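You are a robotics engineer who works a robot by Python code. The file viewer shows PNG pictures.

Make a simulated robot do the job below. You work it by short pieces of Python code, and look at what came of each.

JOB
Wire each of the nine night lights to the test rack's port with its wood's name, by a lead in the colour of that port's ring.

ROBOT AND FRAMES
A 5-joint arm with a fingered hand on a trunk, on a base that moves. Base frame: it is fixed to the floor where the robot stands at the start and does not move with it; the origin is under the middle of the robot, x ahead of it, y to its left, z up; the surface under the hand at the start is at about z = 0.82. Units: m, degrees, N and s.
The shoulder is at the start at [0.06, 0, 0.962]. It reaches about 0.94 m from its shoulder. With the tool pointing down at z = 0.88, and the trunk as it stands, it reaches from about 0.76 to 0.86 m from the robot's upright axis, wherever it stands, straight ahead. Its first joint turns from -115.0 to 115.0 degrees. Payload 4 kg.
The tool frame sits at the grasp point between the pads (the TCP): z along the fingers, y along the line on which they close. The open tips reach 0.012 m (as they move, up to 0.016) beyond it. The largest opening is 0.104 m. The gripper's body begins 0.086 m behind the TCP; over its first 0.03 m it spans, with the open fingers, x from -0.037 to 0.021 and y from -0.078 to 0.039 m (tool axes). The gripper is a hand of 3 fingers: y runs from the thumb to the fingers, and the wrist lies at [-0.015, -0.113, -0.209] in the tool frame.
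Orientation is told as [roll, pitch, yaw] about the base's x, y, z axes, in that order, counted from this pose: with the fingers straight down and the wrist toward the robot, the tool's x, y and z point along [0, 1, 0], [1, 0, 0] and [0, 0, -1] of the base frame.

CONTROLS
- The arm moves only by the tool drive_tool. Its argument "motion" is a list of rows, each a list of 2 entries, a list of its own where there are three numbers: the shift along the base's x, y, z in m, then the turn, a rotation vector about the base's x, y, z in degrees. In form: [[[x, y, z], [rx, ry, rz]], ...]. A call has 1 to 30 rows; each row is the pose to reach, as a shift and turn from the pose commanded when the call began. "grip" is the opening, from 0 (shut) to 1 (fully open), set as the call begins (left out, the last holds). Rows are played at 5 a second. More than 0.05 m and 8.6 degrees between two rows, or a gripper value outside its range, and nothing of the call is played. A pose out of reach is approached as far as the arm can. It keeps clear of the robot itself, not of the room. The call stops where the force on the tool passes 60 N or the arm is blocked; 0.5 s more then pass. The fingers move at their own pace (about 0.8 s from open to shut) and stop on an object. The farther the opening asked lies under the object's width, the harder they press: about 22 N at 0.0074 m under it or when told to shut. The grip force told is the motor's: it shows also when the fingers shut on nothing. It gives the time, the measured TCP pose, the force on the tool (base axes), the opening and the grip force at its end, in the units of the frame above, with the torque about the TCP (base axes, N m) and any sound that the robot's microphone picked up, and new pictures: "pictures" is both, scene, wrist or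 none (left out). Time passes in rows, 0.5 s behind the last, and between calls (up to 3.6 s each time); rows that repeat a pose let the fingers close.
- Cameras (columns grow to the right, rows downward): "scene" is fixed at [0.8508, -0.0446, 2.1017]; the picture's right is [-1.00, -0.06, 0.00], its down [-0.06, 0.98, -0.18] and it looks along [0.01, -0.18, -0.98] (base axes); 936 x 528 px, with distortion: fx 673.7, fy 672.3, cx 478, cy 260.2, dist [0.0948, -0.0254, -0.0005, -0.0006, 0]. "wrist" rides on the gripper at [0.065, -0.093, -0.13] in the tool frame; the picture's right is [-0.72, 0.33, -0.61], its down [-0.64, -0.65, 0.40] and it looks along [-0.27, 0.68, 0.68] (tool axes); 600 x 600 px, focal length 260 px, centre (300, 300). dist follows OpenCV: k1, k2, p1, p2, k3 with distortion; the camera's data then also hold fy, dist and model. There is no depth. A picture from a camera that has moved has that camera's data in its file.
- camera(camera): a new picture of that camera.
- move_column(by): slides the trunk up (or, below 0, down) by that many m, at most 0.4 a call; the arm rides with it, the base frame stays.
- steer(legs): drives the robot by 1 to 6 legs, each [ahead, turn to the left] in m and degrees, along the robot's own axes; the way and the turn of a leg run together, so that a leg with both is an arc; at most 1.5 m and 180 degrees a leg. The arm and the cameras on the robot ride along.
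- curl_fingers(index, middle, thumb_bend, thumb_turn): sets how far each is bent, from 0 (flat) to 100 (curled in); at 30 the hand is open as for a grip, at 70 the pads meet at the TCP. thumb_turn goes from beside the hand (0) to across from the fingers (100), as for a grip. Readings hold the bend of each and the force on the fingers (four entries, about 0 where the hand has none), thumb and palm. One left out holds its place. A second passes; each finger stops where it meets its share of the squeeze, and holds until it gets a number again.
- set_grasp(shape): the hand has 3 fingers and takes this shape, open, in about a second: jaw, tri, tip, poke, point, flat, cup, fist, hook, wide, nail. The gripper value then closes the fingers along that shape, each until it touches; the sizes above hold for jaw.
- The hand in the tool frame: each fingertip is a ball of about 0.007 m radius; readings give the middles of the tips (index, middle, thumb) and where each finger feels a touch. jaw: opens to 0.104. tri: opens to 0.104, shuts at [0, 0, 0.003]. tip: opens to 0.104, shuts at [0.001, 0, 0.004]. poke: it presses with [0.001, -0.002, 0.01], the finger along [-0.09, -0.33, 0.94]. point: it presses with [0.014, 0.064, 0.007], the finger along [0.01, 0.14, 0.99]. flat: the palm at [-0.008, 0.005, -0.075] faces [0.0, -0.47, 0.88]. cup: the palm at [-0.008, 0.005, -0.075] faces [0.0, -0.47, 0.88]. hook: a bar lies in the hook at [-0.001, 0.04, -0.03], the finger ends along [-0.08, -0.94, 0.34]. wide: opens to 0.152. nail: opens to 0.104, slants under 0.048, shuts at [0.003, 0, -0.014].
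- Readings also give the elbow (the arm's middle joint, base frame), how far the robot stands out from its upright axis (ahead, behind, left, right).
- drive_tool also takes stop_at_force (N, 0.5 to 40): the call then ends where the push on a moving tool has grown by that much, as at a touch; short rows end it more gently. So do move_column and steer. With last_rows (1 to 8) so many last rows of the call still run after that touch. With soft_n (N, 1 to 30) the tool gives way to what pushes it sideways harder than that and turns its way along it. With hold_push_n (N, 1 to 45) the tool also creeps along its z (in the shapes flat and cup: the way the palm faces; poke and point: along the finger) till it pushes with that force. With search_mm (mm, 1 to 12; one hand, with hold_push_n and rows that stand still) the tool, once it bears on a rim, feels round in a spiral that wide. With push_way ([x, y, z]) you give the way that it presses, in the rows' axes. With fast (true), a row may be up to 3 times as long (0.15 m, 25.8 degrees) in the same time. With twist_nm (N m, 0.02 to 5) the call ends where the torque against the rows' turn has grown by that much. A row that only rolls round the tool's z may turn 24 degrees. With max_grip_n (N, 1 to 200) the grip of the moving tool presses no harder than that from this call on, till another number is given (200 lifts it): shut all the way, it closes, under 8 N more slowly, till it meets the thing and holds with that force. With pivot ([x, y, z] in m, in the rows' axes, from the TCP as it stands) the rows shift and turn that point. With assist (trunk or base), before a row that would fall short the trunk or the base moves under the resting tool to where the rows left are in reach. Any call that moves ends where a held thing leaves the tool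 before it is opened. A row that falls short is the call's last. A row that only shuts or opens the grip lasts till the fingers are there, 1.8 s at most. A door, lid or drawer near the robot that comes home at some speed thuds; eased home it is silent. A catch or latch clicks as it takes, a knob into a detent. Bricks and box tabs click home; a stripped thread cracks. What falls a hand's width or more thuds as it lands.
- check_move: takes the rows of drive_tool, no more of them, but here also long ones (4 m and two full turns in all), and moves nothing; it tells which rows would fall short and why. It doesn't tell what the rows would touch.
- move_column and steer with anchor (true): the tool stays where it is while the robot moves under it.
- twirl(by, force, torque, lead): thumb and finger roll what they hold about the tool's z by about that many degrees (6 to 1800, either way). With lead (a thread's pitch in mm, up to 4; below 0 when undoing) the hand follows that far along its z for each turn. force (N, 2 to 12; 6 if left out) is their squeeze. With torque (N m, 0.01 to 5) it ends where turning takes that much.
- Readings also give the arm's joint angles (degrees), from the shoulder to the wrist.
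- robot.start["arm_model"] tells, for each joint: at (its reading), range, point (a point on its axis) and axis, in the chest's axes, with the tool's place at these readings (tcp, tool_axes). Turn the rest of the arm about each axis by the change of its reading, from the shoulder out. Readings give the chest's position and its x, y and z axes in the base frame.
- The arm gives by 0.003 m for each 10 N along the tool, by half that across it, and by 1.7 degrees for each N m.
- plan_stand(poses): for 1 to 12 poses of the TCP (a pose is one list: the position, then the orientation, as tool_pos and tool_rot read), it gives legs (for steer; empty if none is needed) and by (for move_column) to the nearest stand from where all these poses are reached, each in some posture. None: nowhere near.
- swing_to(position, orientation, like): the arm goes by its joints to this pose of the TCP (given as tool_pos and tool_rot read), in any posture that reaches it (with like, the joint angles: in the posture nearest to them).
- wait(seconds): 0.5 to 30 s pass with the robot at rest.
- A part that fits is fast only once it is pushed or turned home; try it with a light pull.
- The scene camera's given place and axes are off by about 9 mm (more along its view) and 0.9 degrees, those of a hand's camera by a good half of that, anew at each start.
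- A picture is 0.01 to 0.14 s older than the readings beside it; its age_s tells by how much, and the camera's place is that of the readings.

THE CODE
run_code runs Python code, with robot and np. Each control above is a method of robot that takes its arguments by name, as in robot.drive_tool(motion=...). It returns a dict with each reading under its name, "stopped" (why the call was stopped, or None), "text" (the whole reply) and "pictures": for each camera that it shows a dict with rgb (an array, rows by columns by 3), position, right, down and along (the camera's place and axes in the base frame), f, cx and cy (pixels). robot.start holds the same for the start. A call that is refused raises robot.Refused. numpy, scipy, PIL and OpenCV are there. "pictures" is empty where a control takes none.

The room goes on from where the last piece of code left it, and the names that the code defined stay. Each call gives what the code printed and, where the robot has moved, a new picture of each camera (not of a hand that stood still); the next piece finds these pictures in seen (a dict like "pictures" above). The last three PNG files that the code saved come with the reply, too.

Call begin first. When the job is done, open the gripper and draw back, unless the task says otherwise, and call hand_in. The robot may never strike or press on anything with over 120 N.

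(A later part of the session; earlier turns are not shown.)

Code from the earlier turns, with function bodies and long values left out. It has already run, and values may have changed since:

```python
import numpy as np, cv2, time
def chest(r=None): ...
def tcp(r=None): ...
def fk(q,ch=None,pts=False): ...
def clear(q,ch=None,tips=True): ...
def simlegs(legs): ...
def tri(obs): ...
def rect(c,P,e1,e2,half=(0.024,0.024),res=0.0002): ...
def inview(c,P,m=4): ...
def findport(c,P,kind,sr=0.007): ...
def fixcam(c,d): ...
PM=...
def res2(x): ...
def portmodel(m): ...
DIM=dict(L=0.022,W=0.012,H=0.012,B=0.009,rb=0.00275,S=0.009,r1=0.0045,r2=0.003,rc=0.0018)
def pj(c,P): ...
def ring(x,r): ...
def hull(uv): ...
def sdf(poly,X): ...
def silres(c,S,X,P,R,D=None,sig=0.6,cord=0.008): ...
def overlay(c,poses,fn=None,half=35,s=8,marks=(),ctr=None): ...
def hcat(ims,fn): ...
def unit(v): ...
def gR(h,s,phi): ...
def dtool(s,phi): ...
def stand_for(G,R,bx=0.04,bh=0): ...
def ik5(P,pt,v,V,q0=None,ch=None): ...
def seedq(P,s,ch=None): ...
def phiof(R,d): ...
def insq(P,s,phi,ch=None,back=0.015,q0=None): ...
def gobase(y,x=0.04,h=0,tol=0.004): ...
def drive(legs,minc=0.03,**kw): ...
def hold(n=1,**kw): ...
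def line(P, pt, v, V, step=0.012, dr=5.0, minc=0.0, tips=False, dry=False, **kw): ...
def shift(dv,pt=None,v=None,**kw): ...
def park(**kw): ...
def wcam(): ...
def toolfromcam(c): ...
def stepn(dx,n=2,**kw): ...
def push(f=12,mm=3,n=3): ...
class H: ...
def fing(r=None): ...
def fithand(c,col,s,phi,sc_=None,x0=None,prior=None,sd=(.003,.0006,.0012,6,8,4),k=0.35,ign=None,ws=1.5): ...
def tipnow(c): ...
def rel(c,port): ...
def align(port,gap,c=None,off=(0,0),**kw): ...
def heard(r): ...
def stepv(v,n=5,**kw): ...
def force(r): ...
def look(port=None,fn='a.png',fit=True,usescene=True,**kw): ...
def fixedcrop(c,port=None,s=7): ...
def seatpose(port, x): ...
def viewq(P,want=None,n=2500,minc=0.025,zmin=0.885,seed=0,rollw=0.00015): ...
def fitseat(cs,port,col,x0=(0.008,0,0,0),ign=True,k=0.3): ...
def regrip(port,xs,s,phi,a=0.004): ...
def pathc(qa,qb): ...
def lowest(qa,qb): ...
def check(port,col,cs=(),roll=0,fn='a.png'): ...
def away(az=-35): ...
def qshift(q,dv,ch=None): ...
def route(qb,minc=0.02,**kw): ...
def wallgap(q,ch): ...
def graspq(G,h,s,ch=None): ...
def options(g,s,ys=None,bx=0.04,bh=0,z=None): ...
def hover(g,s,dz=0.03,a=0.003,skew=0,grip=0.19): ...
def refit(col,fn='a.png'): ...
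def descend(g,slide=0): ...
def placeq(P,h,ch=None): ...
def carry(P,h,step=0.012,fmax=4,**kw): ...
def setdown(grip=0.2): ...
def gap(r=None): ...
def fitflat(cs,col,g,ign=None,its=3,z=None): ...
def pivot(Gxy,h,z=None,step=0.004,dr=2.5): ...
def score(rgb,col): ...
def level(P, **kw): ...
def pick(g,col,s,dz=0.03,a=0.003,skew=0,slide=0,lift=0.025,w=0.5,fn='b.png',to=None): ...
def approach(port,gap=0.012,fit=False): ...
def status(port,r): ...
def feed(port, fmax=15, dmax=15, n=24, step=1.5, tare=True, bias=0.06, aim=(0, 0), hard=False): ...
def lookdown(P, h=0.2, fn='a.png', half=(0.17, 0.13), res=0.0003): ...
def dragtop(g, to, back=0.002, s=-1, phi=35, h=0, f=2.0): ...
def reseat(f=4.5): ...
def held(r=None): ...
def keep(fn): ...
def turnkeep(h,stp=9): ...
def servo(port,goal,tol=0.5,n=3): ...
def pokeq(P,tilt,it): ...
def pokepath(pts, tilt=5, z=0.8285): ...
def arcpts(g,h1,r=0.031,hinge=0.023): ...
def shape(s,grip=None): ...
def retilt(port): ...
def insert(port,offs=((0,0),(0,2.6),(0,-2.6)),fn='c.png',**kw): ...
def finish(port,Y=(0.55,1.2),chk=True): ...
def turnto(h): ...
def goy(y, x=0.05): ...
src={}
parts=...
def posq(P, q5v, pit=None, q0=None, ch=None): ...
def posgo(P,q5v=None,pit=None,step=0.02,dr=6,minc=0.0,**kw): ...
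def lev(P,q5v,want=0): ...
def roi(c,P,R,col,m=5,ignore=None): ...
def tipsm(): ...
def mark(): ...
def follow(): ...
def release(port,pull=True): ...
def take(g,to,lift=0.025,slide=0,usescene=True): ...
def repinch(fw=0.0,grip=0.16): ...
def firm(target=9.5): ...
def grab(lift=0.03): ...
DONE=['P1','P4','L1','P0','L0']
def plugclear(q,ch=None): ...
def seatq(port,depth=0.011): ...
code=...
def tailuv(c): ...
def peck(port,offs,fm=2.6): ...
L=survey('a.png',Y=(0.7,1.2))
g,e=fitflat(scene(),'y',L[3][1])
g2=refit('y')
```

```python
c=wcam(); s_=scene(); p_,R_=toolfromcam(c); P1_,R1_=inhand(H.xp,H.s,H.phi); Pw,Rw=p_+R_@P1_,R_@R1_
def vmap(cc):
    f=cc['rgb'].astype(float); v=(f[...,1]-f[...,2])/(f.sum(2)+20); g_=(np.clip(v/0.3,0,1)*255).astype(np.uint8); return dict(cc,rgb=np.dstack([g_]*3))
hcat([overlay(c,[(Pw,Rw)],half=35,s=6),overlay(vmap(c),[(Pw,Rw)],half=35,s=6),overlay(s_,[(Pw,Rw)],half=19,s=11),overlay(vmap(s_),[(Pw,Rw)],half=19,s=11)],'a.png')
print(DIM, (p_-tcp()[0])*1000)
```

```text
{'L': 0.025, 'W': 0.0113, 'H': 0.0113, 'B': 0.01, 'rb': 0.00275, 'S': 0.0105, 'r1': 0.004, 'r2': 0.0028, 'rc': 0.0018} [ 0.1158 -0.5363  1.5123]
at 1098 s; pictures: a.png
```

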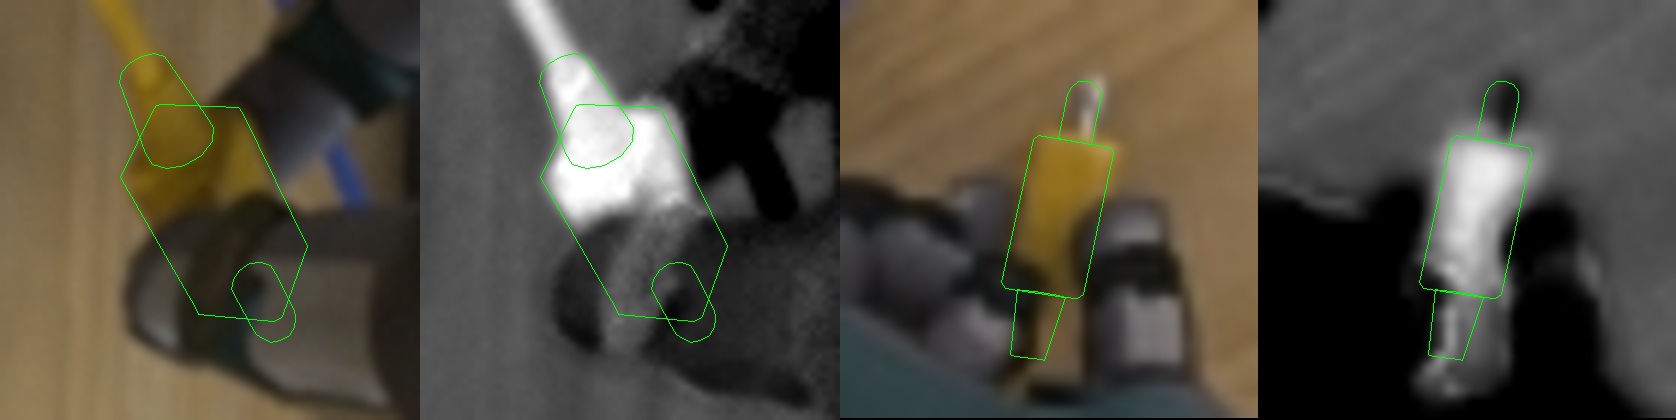

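```python
H.x=H.xp+np.array([0.0005,0,0.0003,0,-1,-2])
carry([0.75,0.92,0.87],-15); carry([0.785,0.95,0.862],-3); approach('P2',0.012); hold(2); follow()
c,_=look('P2',fit=False); q=seatq('P2')
ok=insert('P2',offs=((0,0),(0,2.6),(0,-2.6)))
```

```text
carried F [-0.1  0.4  0.3] w 0.0037 
carried F [ 0.   0.  -0.7] w 0.0046 
at port q [-11.   65.2  54.2  37.3 -84.5] roll 32
  w 0.0046 g 8.7 ff 9.7 9.7 tips [0.0008, 0.0114, 0.0043] [0.0002, -0.0117, 0.0034] touch [[0.0006, 0.0068, 0.0032], None, [0.0004, -0.0067, 0.0028]] F [ 0.4 -0.4  0.5]
follow a,l,u [ 2.9 -0.  -2.4] r,p,y [ 0. -1. -2.]
tip [-11.5   0.2  -0.3] yaw,pitch [ 0.2 -0.2] ['L2', 'P3']
seat q [-10.  71.  43.  43. -85.] True (0.0073, 'rack2', 12) (0.0087, 'P1', 9)
[0. 0.] 0.2(-0.0,0.1) F-0.4(0.1,0.2) t-0.4,0.3 | 1.3(0.5,-0.0) F-1.4(0.5,0.4) t-0.4,0.1 | 1.8(0.2,0.2) F-1.8(0.2,0.1) t-0.3,0.2 | 3.1(-0.2,0.3) F-2.4(0.8,0.2) t-0.6,0.3 | 4.4(-0.1,0.3) F-4.7(0.6,0.8) t-0.8,0.4
5.0(0.4,0.2) F-5.7(0.4,1.1) | 5.4(0.7,0.2) F-6.3(0.6,1.2) | 5.9(0.3,-0.3) F-7.0(1.0,0.8) | 6.7(-0.3,-0.9) F-9.8(1.7,1.3) | 10.1(0.4,-0.3) F-8.0(1.8,1.0) {'heard': 'snap'} | 11.0(0.3,-0.3) F-8.2(2.6,0.7) | 11.4(0.4,-0.1) F-10.9(3.1,1.0)
  w 0.0037 g 22.0 ff 25.3 22.8 tips [0.0008, 0.0096, 0.0039] [0.0005, -0.0101, 0.0024] touch [[0.0013, 0.0066, 0.0044], None, [0.0011, -0.006, 0.0032]] F [-11.1   3.1   1. ]
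SNAP
at 1121 s; pictures: scene, wrist, a.png, c.png
```

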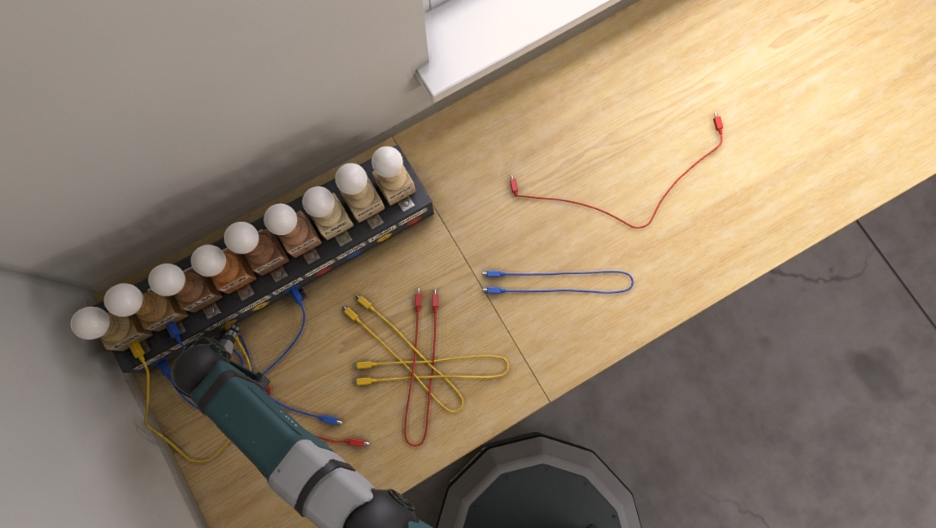

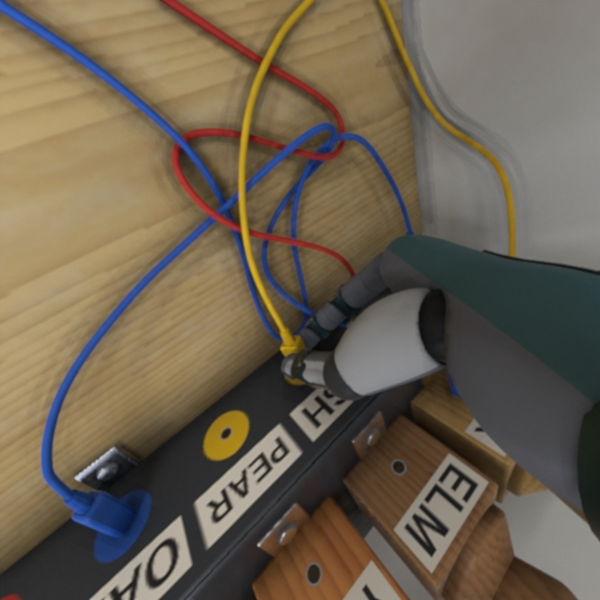

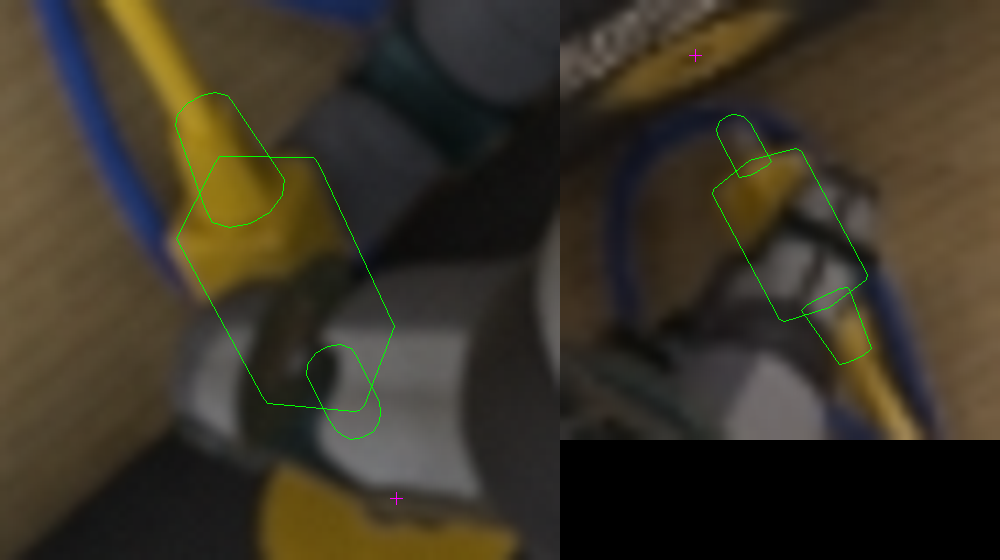

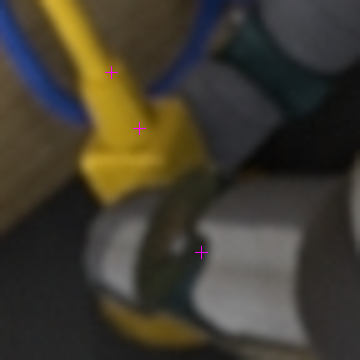

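```python
L=finish('P2'); DONE.append('P2')
```

```text
11.7(0.8,-0.0) F-12.5(3.0,1.4)
light pull [3.5 1.4 0.5] {}
P2 depth 8.5 roll -35 pitch 0.8 yaw 2.9 0.187
0 r 0.5276 0.8947 -129 0.95 | 1 r 0.6934 0.6705 -33 0.91 | 2 r 0.6751 0.6440 -31 0.8 | 3 r 0.8093 1.0561 8 0.69 | 4 y 0.6395 0.8152 64 0.91 | 5 y 0.7400 0.7592 21 0.9 | 6 y 0.6143 0.8303 63 0.89 | 7 y 0.7344 0.7912 17 0.88 | 8 y 0.8201 0.9904 -2 0.72 | 9 b 0.5872 0.9164 -136 0.91 |
at 1140 s; pictures: scene, wrist, a.png, b.png
```

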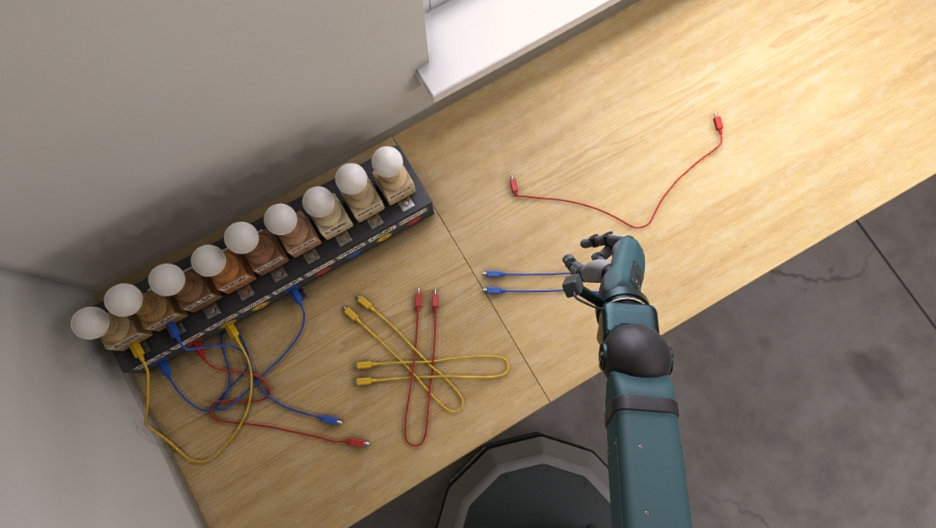

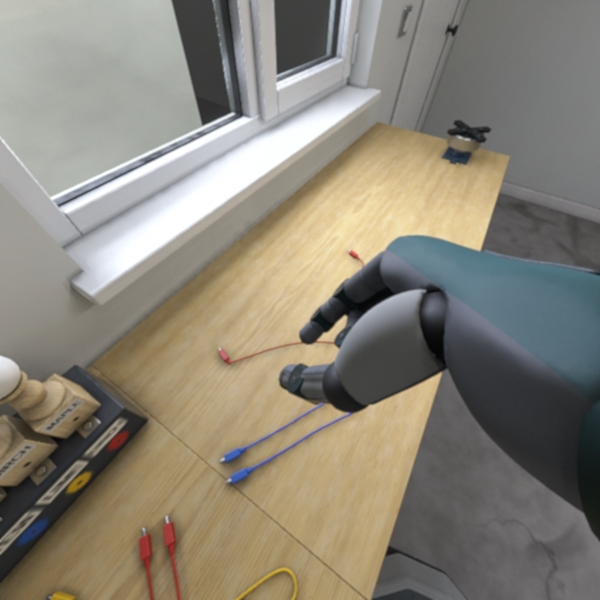

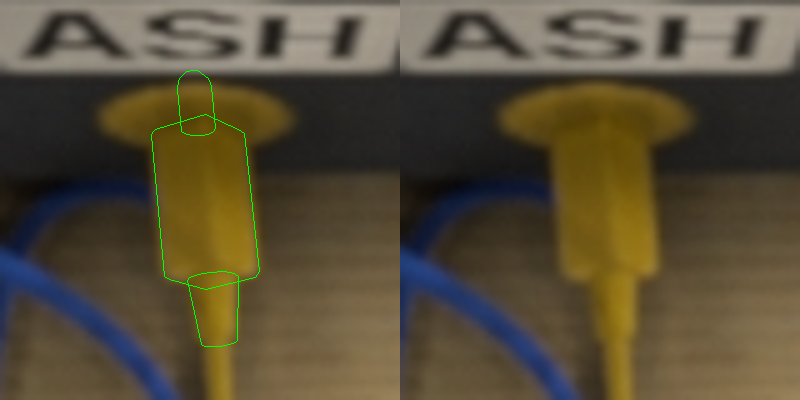

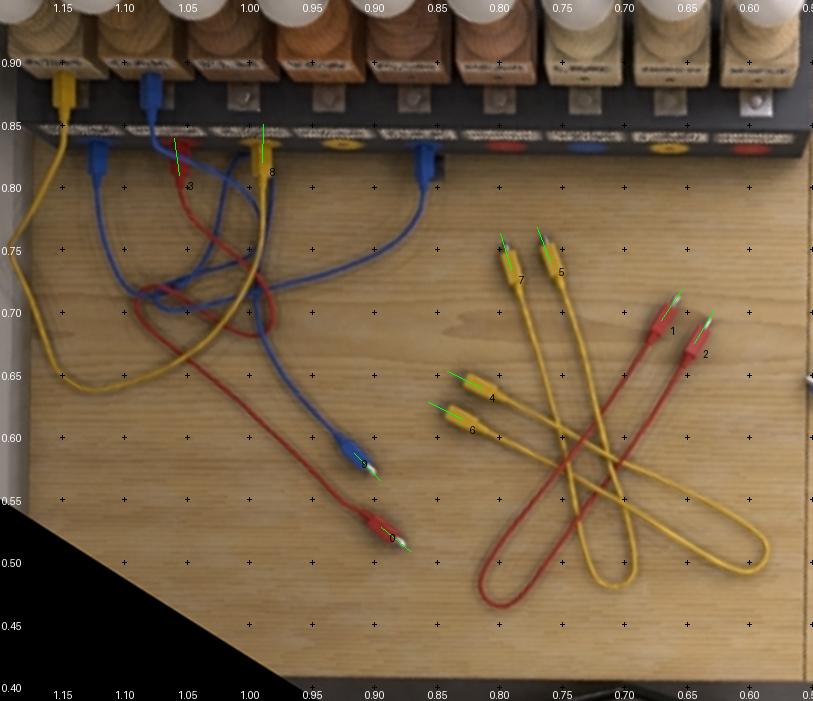

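```python
g,e=fitflat(scene(),'b',L[9][1]); print(g)
for sk in(16,20,24,28): print(sk,end=' '); options(g+[0,0,sk],-1)
```

```text
[   0.5871    0.9164 -135.8098]
16 None (array([ -4.,  50., 133., -64.,  65.]), np.float64(-52.0), (0.0077, 'bench', 12))
20 None (array([ -5.,  46., 132., -52.,  57.]), np.float64(-43.4), (0.0127, 'bench', 10))
24 None (array([ -5.,  43., 131., -44.,  51.]), np.float64(-36.8), (0.0138, 'bench', 10))
28 None (array([ -5.,  41., 129., -38.,  45.]), np.float64(-31.3), (0.0146, 'bench', 10))
at 1140 s; pictures: none, as the robot has not moved
```

```python
hover(g,-1,a=0.001,skew=17,grip=0.22); g2=refit('b')
```

```text
hover [ -5.  43. 135. -57.  63.] phi -49.7
refit [   0.588     0.9242 -149.2513] d [  0.8   7.8 -13.4] 0.136 12
at 1146 s; pictures: scene, wrist, a.png
```

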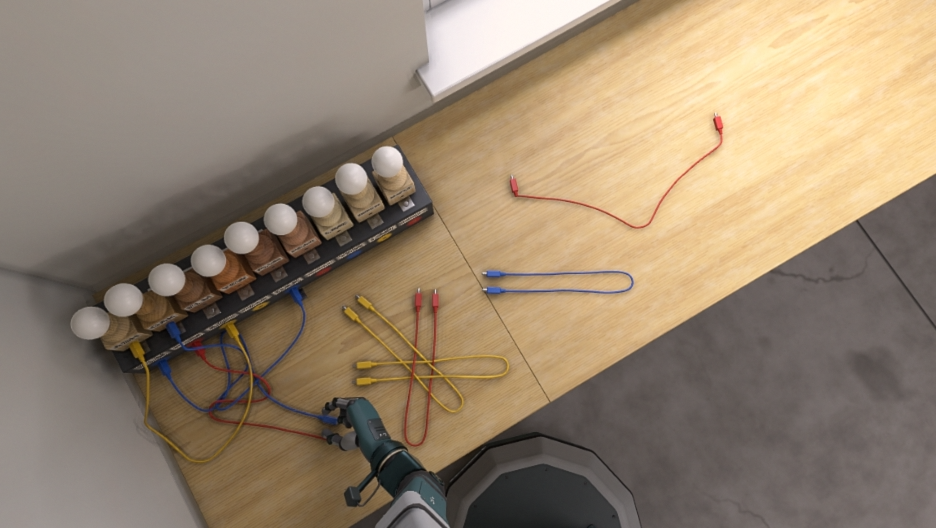

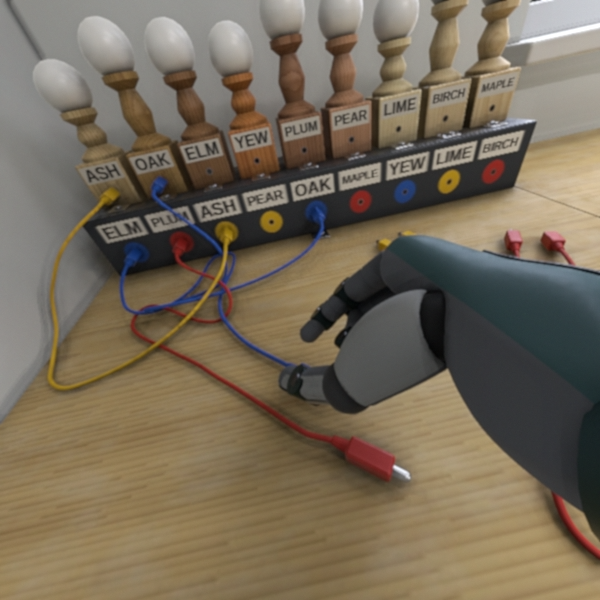

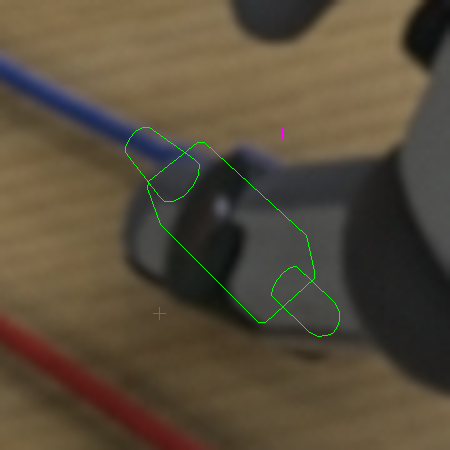

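```python
code='''
def light(target=2.5):
    for f in(3,4.5,6):
        r=hold(5 if f==3 else 3,grip=0,max_grip_n=f)
        if min(r['finger forces'][0],r['finger forces'][4])>target-0.4: break
    fing()
def take(g,to,lift=0.025,slide=0):
    if descend(g,slide)>0.0018: print('stopped high'); return False
    if to:
        light()
        for xy,h in to: pivot(xy,h,z=0.8294)
    ok=grab(lift); H.xp=H.x.copy(); mark()
    if ok: both()
    return ok
def both(fn='b.png'):
    c=wcam(); s_=scene(); p_,R_=toolfromcam(c); H.xh,e=fithand(c,H.col,H.s,H.phi,s_,prior=H.xp,sd=(.002,.001,.0008,6,6,4)); ims=[]
    print('nominal',showx(H.xp),'| fit',showx(H.xh),round(e,3))
    P0_,R0_=inhand(H.xp,H.s,H.phi); ctr=p_+R_@P0_
    for x in(H.xp,H.xh):
        P1_,R1_=inhand(x,H.s,H.phi); o=[(p_+R_@P1_,R_@R1_)]; ims+=[overlay(c,o,half=33,s=6,ctr=ctr),overlay(s_,o,half=18,s=11,ctr=ctr)]
    hcat(ims,fn)
'''
exec(code); open('/workdir/lib34.py','a').write(code)
c=wcam(); gr,e=fitflat(c,'r',L[0][1]); print(gr,L[0][1],e)
descend(g); light()
pivot([0.615,0.905],-90,z=0.8294); pivot([0.645,0.895],-60,z=0.8294); pivot([0.675,0.89],-29,z=0.8294)
s_=scene(); top(s_,'a.png',Y=(0.75,1.1),X=(0.5,0.86),res=0.0004)
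```

```text
[   0.527     0.8936 -128.6499] [   0.5276    0.8947 -128.7825] 0.10623998858990834
down k 3 err along,left,up [-0.3  0.1  1. ] [0.1, 0.1, 0.0, 0.1, 1.6, 0.0]
  w 0.0045 g 3.0 ff 3.9 4.8 tips [0.0004, 0.0102, 0.0058] [-0.0001, -0.0131, 0.0027] touch [[0.0011, 0.0043, 0.0049], None, [-0.0015, -0.0097, 0.0046]] F [-0.2 -0.3  0.9]
pivot phi -12.1 [0.6144 0.9059 0.8301]
  w 0.0038 g 2.9 ff 3.9 7.7 tips [0.0014, 0.0093, 0.0053] [0.0023, -0.0138, 0.004] touch [[0.0006, 0.0038, 0.0056], None, [-0.0013, -0.0127, 0.0068]] F [-1.9  0.6  5.1]
pivot phi 10.4 [0.643  0.8945 0.8304]
  w 0.0038 g 3.1 ff 6.7 8.0 tips [0.0007, 0.0075, 0.0049] [0.0005, -0.0138, 0.0035] touch [[0.0018, 0.0054, 0.0072], None, [0.0024, -0.0125, 0.0087]] F [-1.6  1.8  7.1]
pivot phi 45.8 [0.6767 0.8887 0.8283]
  w 0.0048 g 3.4 ff 7.9 6.0 tips [0.0014, 0.0087, 0.0053] [0.0004, -0.0137, 0.0028] touch [[0.0025, 0.0081, 0.0075], None, [0.001, -0.0104, 0.0064]] F [-1.7  0.5  5.4]
at 1160 s; pictures: scene, wrist, a.png
```

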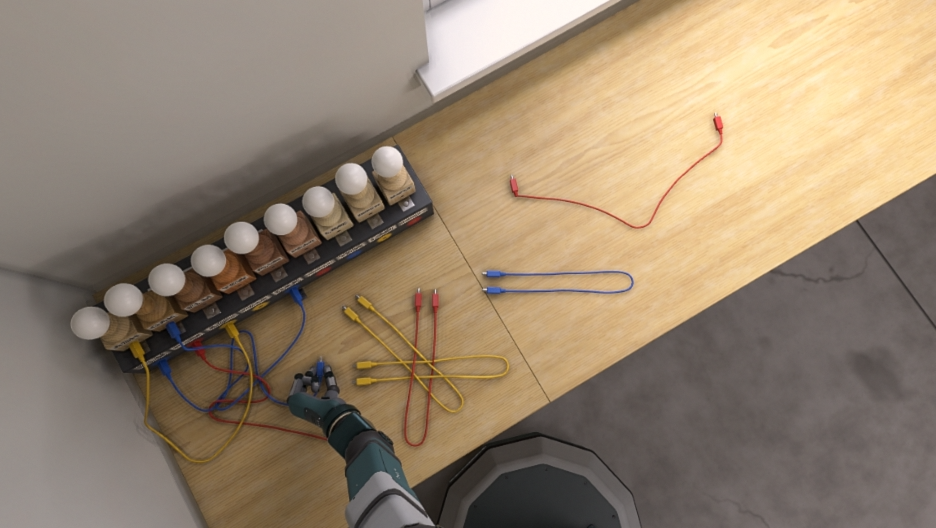

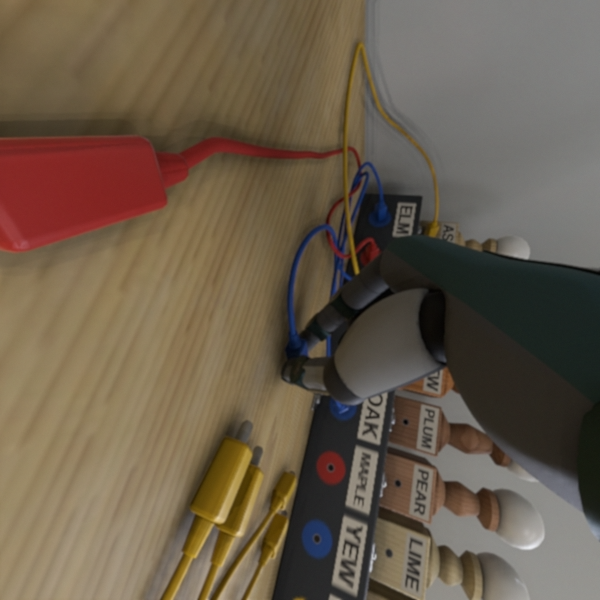

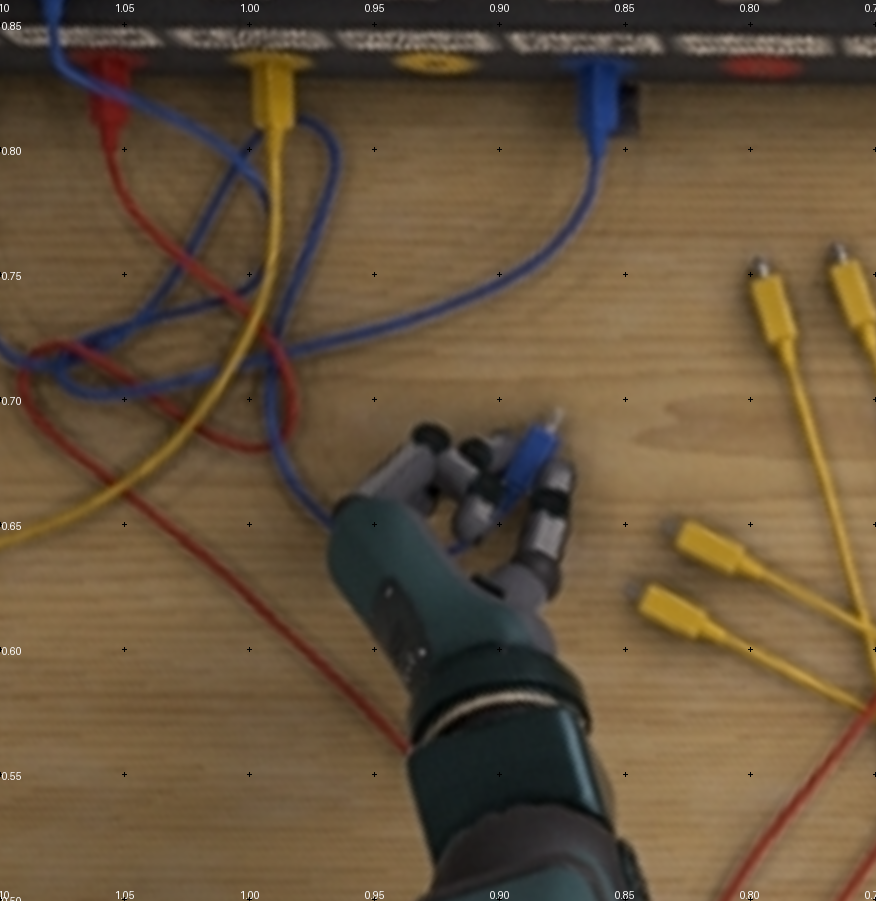

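```python
H.skew=0; ok=grab(0.025); H.xp=H.x.copy(); mark(); print(H.phi); both()
```

```text
w 0.0057 g 8.7 ff 9.6 9.6 tips [0.0011, 0.0101, 0.0048] [0.0013, -0.0125, 0.0032] touch [[0.0019, 0.0048, 0.0037], None, [0.0004, -0.0071, 0.0029]] F [ 0.1 -0.4  0. ]
45.8
nominal a,l,u [ 1.3  0.  -2.7] r,p,y [0. 0. 0.] | fit a,l,u [ 1.  -0.9 -0.4] r,p,y [-7.1 -8.1 -0.4] 0.125
at 1165 s; pictures: scene, wrist, b.png
```

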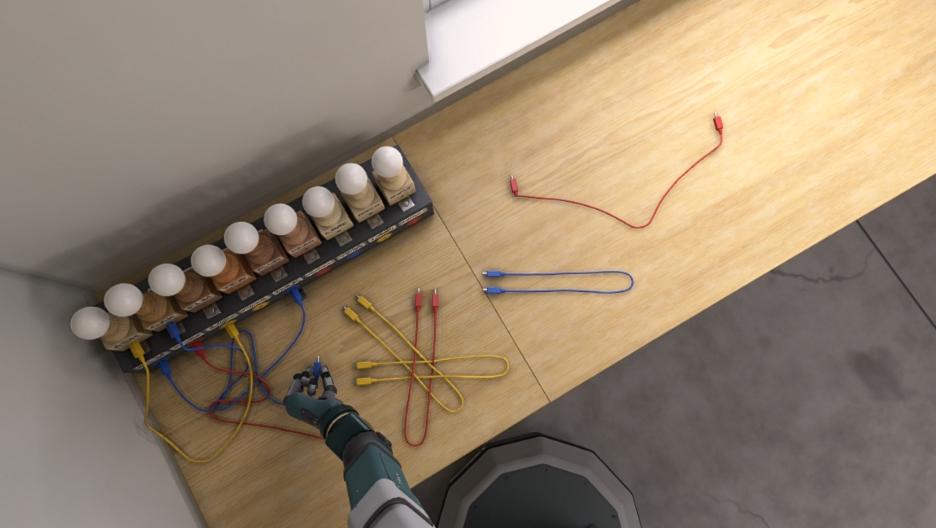

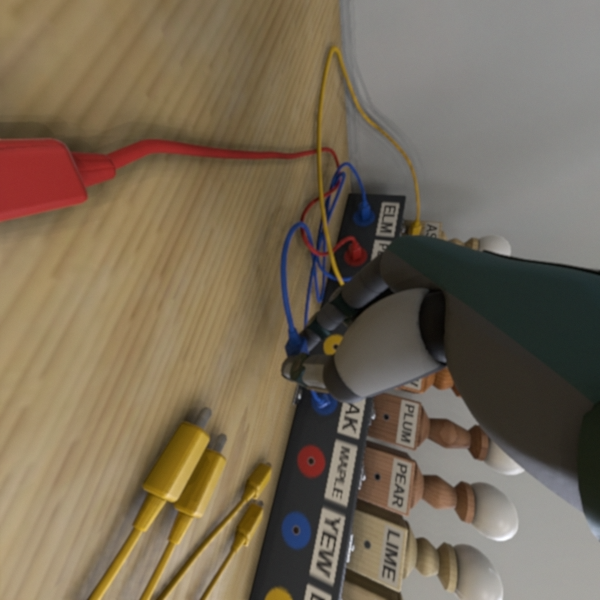

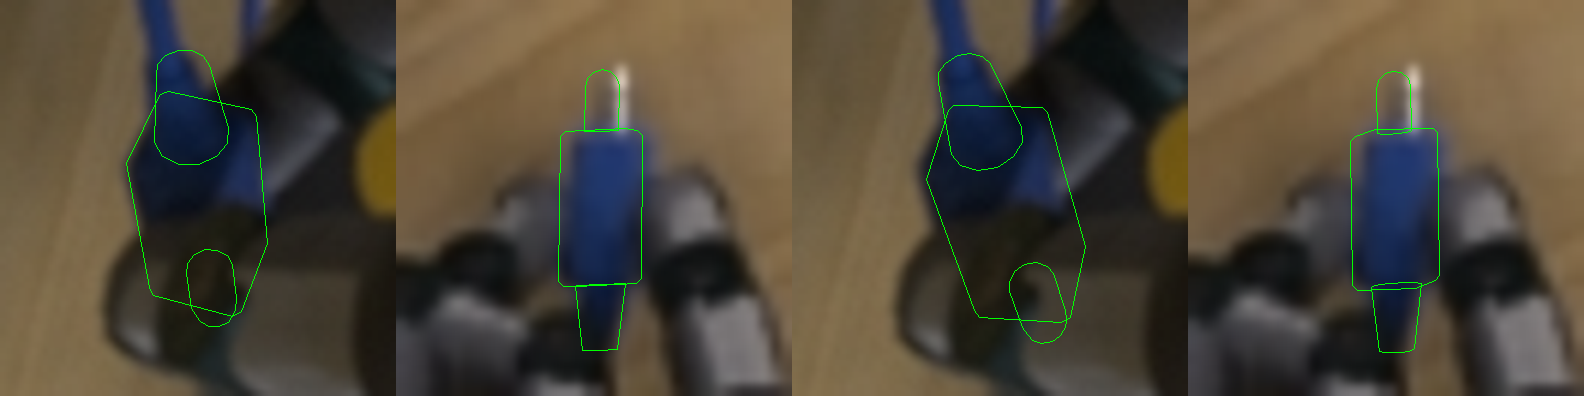

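```python
H.x=H.xh+np.array([0,0,-0.0003,3,1,-2])
carry([0.73,0.92,0.92],-15); carry([0.80,0.96,0.935],-3); q=seatq('L2'); approach('L2',0.012); hold(2); follow()
c,_=look('L2',fit=False)
```

```text
carried F [ 0.1  0.4 -0.4] w 0.0049 
carried F [-0.2  1.1  0.4] w 0.0048 
seat q [-10.  66.  43.  40. -92.] True (0.0081, 'lights', 12) (0.0095, 'L1', 9)
at port q [-10.2  59.8  55.3  33.7 -91.7] roll 32
  w 0.0048 g 8.9 ff 8.7 8.7 tips [0.0007, 0.0098, 0.0041] [-0.0004, -0.012, 0.0036] touch [[0.0015, 0.0055, 0.004], None, [-0.0002, -0.0074, 0.0029]] F [-0.5  0.7 -0.7]
follow a,l,u [ 1.7 -0.8  0.2] r,p,y [-4.1 -7.1 -2.4]
tip [-11.1   1.2   0.2] yaw,pitch [0.2 0.1] ['P3', 'L3', 'L4']
at 1171 s; pictures: scene, wrist, a.png
```

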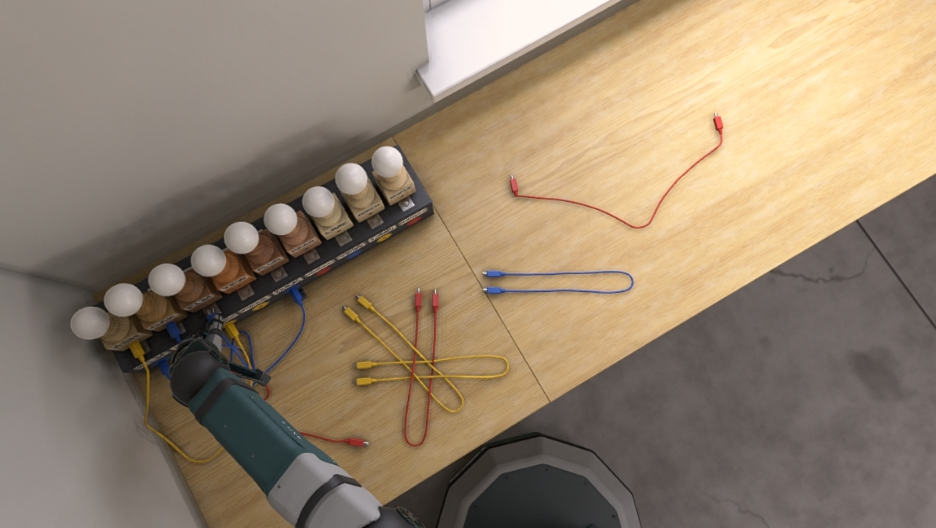

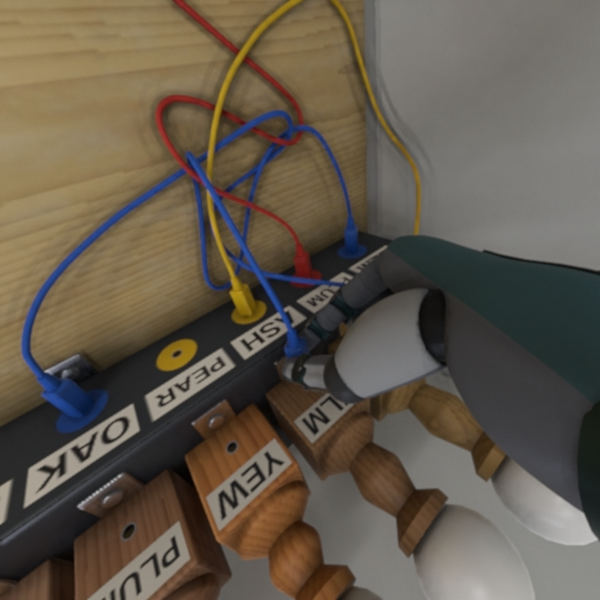

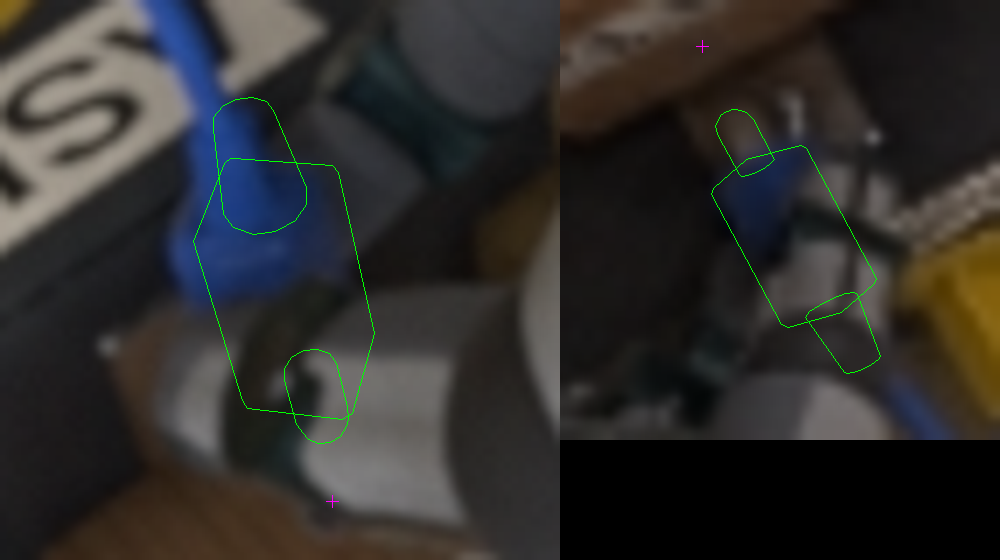

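```python
x0=H.x.copy(); x0[:3]=0.5*(H.x[:3]+H.xh[:3])-[0,0,0.0003]
c,x2=look('L2',prior=x0,sd=(.0006,.0004,.0004,5,10,1.5),usescene=False)
```

```text
a,l,u [-4.9 -5.1 -0.3] r,p,y [ 2.2 -5.9 -0.3] 0.168
tip [-17.6  -2.1   2. ] yaw,pitch [ 1.4 -2. ] ['P3', 'L3', 'L4']
at 1171 s; pictures: a.png
```

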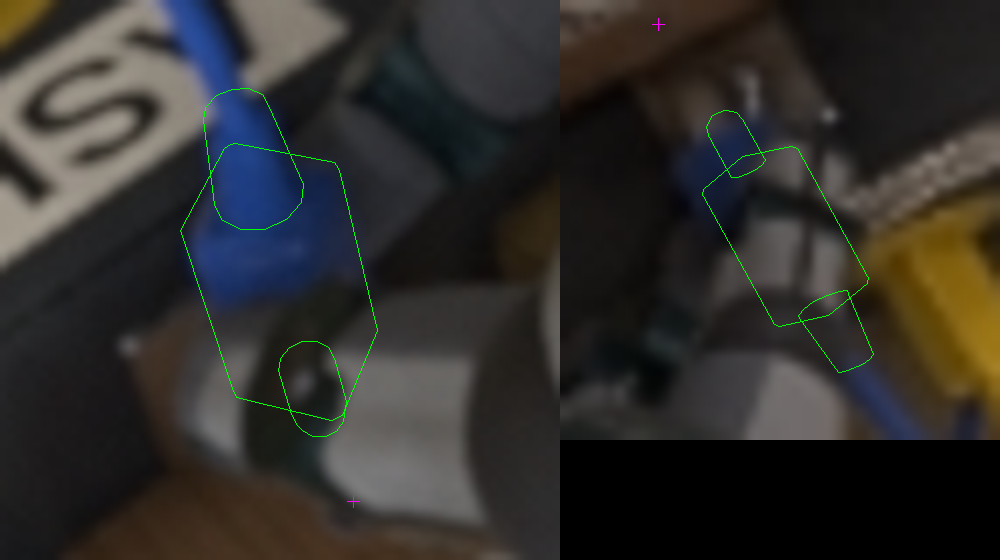

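```python
H.x=np.array([0.0012,-0.0009,-0.0008,-3,-8,-2.4])
ok=insert('L2',offs=((0,0),(0,-2.6),(0,2.6)))
```

```text
[0. 0.] -0.1(-0.0,-0.1) F0.0(0.1,-0.1) t-0.3,-0.2 | 0.7(-0.5,0.7) F0.1(0.1,0.2) t-0.3,-0.2 | 1.6(0.4,-0.2) F-1.4(0.8,-0.3) t-0.7,0.0 | 2.7(-0.9,-0.3) F-1.6(0.6,-0.0) t-1.0,0.3 | 4.1(-0.8,0.1) F-2.6(0.4,-0.2) t-1.3,0.8
4.4(0.3,-0.2) F-2.6(0.6,-0.6) | 5.3(0.6,-0.2) F-4.8(1.1,-1.0) | 6.0(0.3,-0.4) F-6.7(1.4,-1.0) | 6.9(0.6,0.1) F-8.4(1.5,-1.4) | 7.8(0.4,0.2) F-9.4(2.4,-1.2) | 9.3(-0.8,-0.2) F-8.2(2.3,-1.1) | 11.3(-0.2,-0.2) F-9.9(2.4,-0.2) {'heard': 'snap'} | 11.5(0.0,-0.0) F-11.0(2.2,-0.8)
  w 0.0047 g 22.1 ff 24.1 21.9 tips [0.0014, 0.0086, 0.0047] [0.0003, -0.0104, 0.0022] touch [[0.0006, 0.0048, 0.0039], None, [0.0011, -0.0064, 0.0021]] F [-11.1   2.2  -0.8]
SNAP
at 1192 s; pictures: scene, wrist, c.png
```

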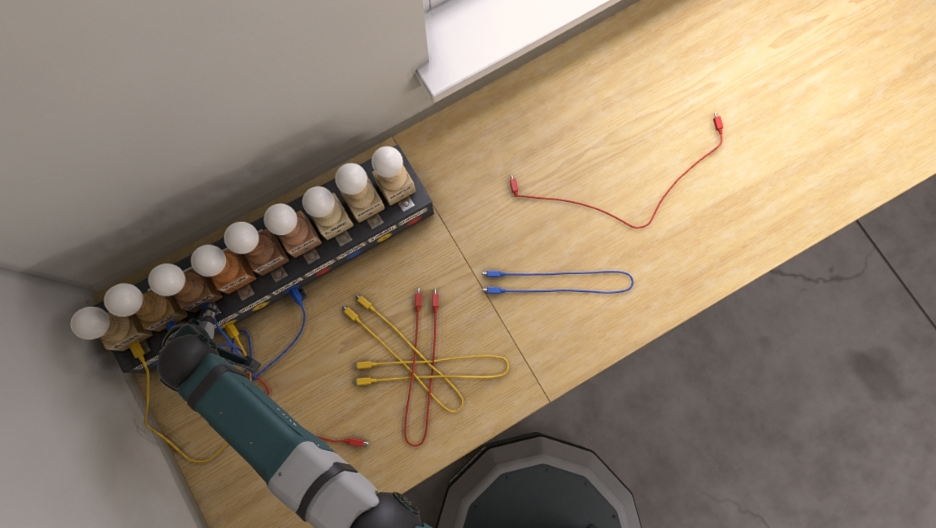

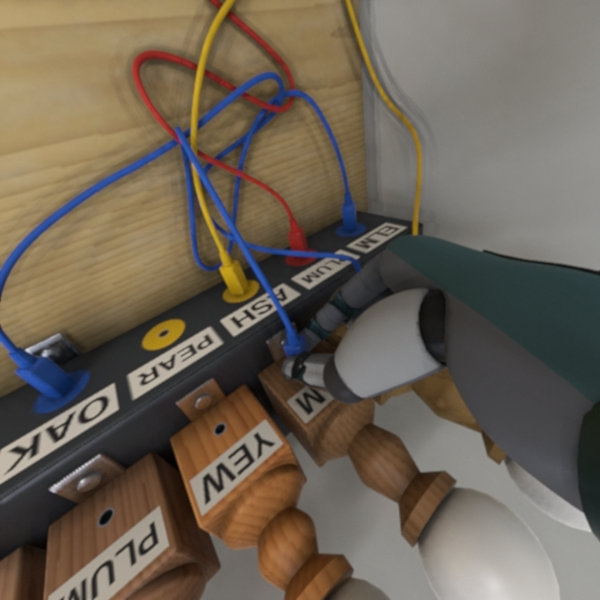

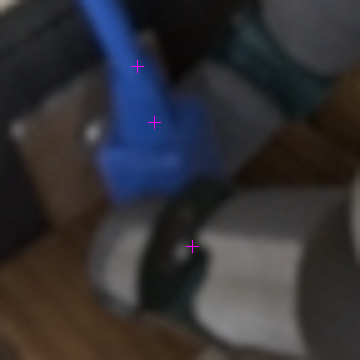

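```python
L=finish('L2'); DONE.append('L2')
```

```text
12.0(0.5,0.1) F-13.9(2.4,-0.4)
light pull [2.6 0.9 0.1] {}
L2 depth 9.5 roll 52 pitch -4.5 yaw 3.1 0.203
0 r 0.5284 0.8956 -129 0.94 | 1 r 0.6934 0.6705 -33 0.9 | 2 r 0.6752 0.6440 -31 0.8 | 3 r 0.8093 1.0562 8 0.7 | 4 y 0.6395 0.8151 64 0.91 | 5 y 0.7402 0.7593 21 0.9 | 6 y 0.7344 0.7912 17 0.89 | 7 y 0.6143 0.8306 63 0.89 | 8 y 0.8195 0.9900 -0 0.77 | 9 b 0.8034 1.0040 14 0.63 |
at 1211 s; pictures: scene, wrist, a.png, b.png
```

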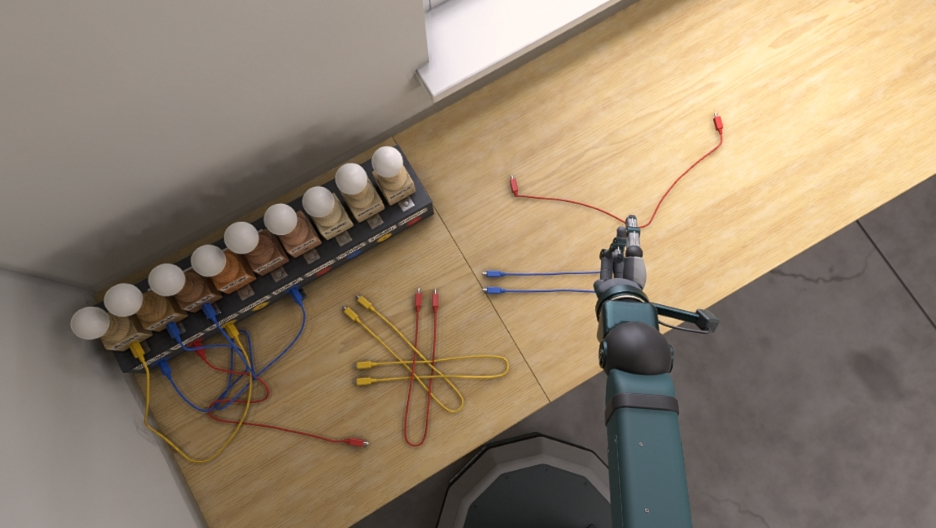

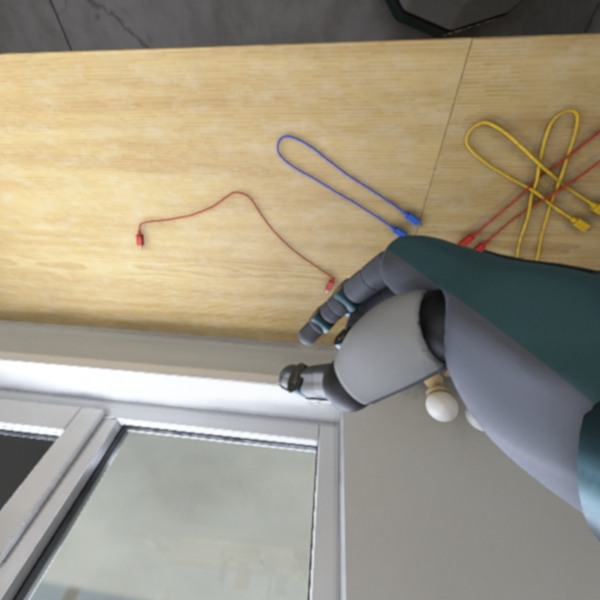

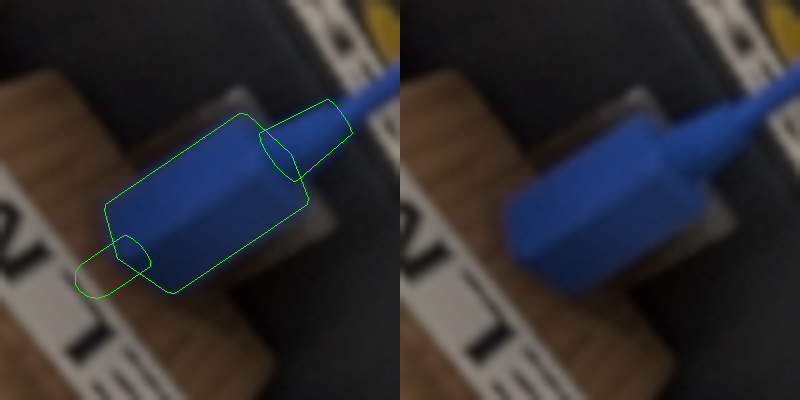

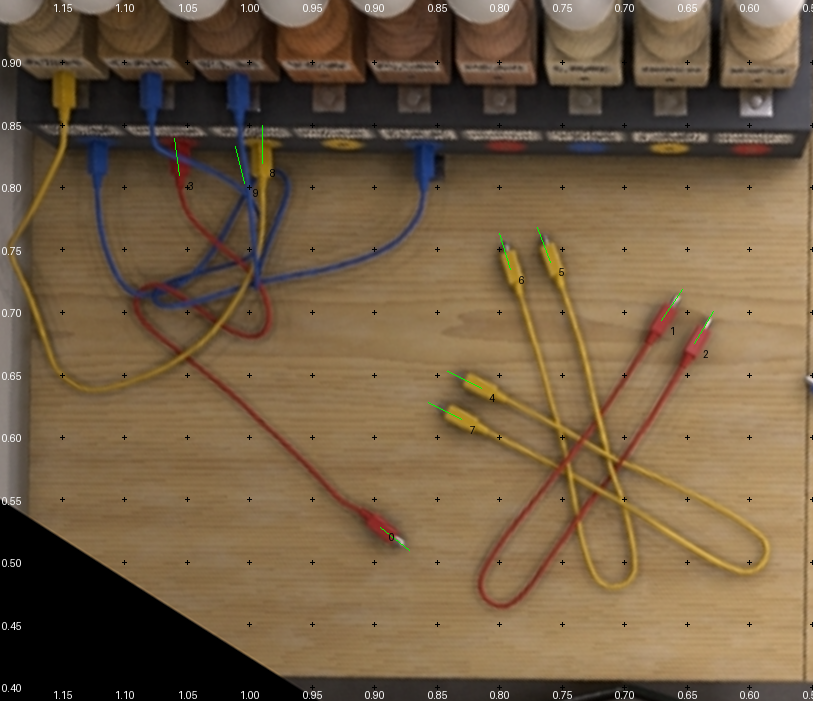

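```python
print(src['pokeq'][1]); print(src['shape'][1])
shape('point')
pokepath([[0.7221,0.7707],[0.716,0.79],[0.716,0.806],[0.720,0.818]],tilt=5)
away(); L=survey('a.png',Y=(0.55,1.0),res=0.0005)
```

```text
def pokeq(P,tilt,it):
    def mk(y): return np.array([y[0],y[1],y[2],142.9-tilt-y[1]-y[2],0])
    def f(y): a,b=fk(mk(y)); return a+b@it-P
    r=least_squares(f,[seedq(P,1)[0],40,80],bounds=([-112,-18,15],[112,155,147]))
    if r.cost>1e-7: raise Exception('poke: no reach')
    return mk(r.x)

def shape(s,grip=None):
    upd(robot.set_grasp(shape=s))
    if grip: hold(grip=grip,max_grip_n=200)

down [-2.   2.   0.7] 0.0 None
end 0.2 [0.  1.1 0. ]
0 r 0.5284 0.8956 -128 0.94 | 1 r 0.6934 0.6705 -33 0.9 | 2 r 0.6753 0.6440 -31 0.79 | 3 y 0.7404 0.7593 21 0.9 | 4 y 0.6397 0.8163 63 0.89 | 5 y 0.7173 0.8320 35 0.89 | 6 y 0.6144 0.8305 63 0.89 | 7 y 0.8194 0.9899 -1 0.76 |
at 1228 s; pictures: scene, wrist, a.png
```

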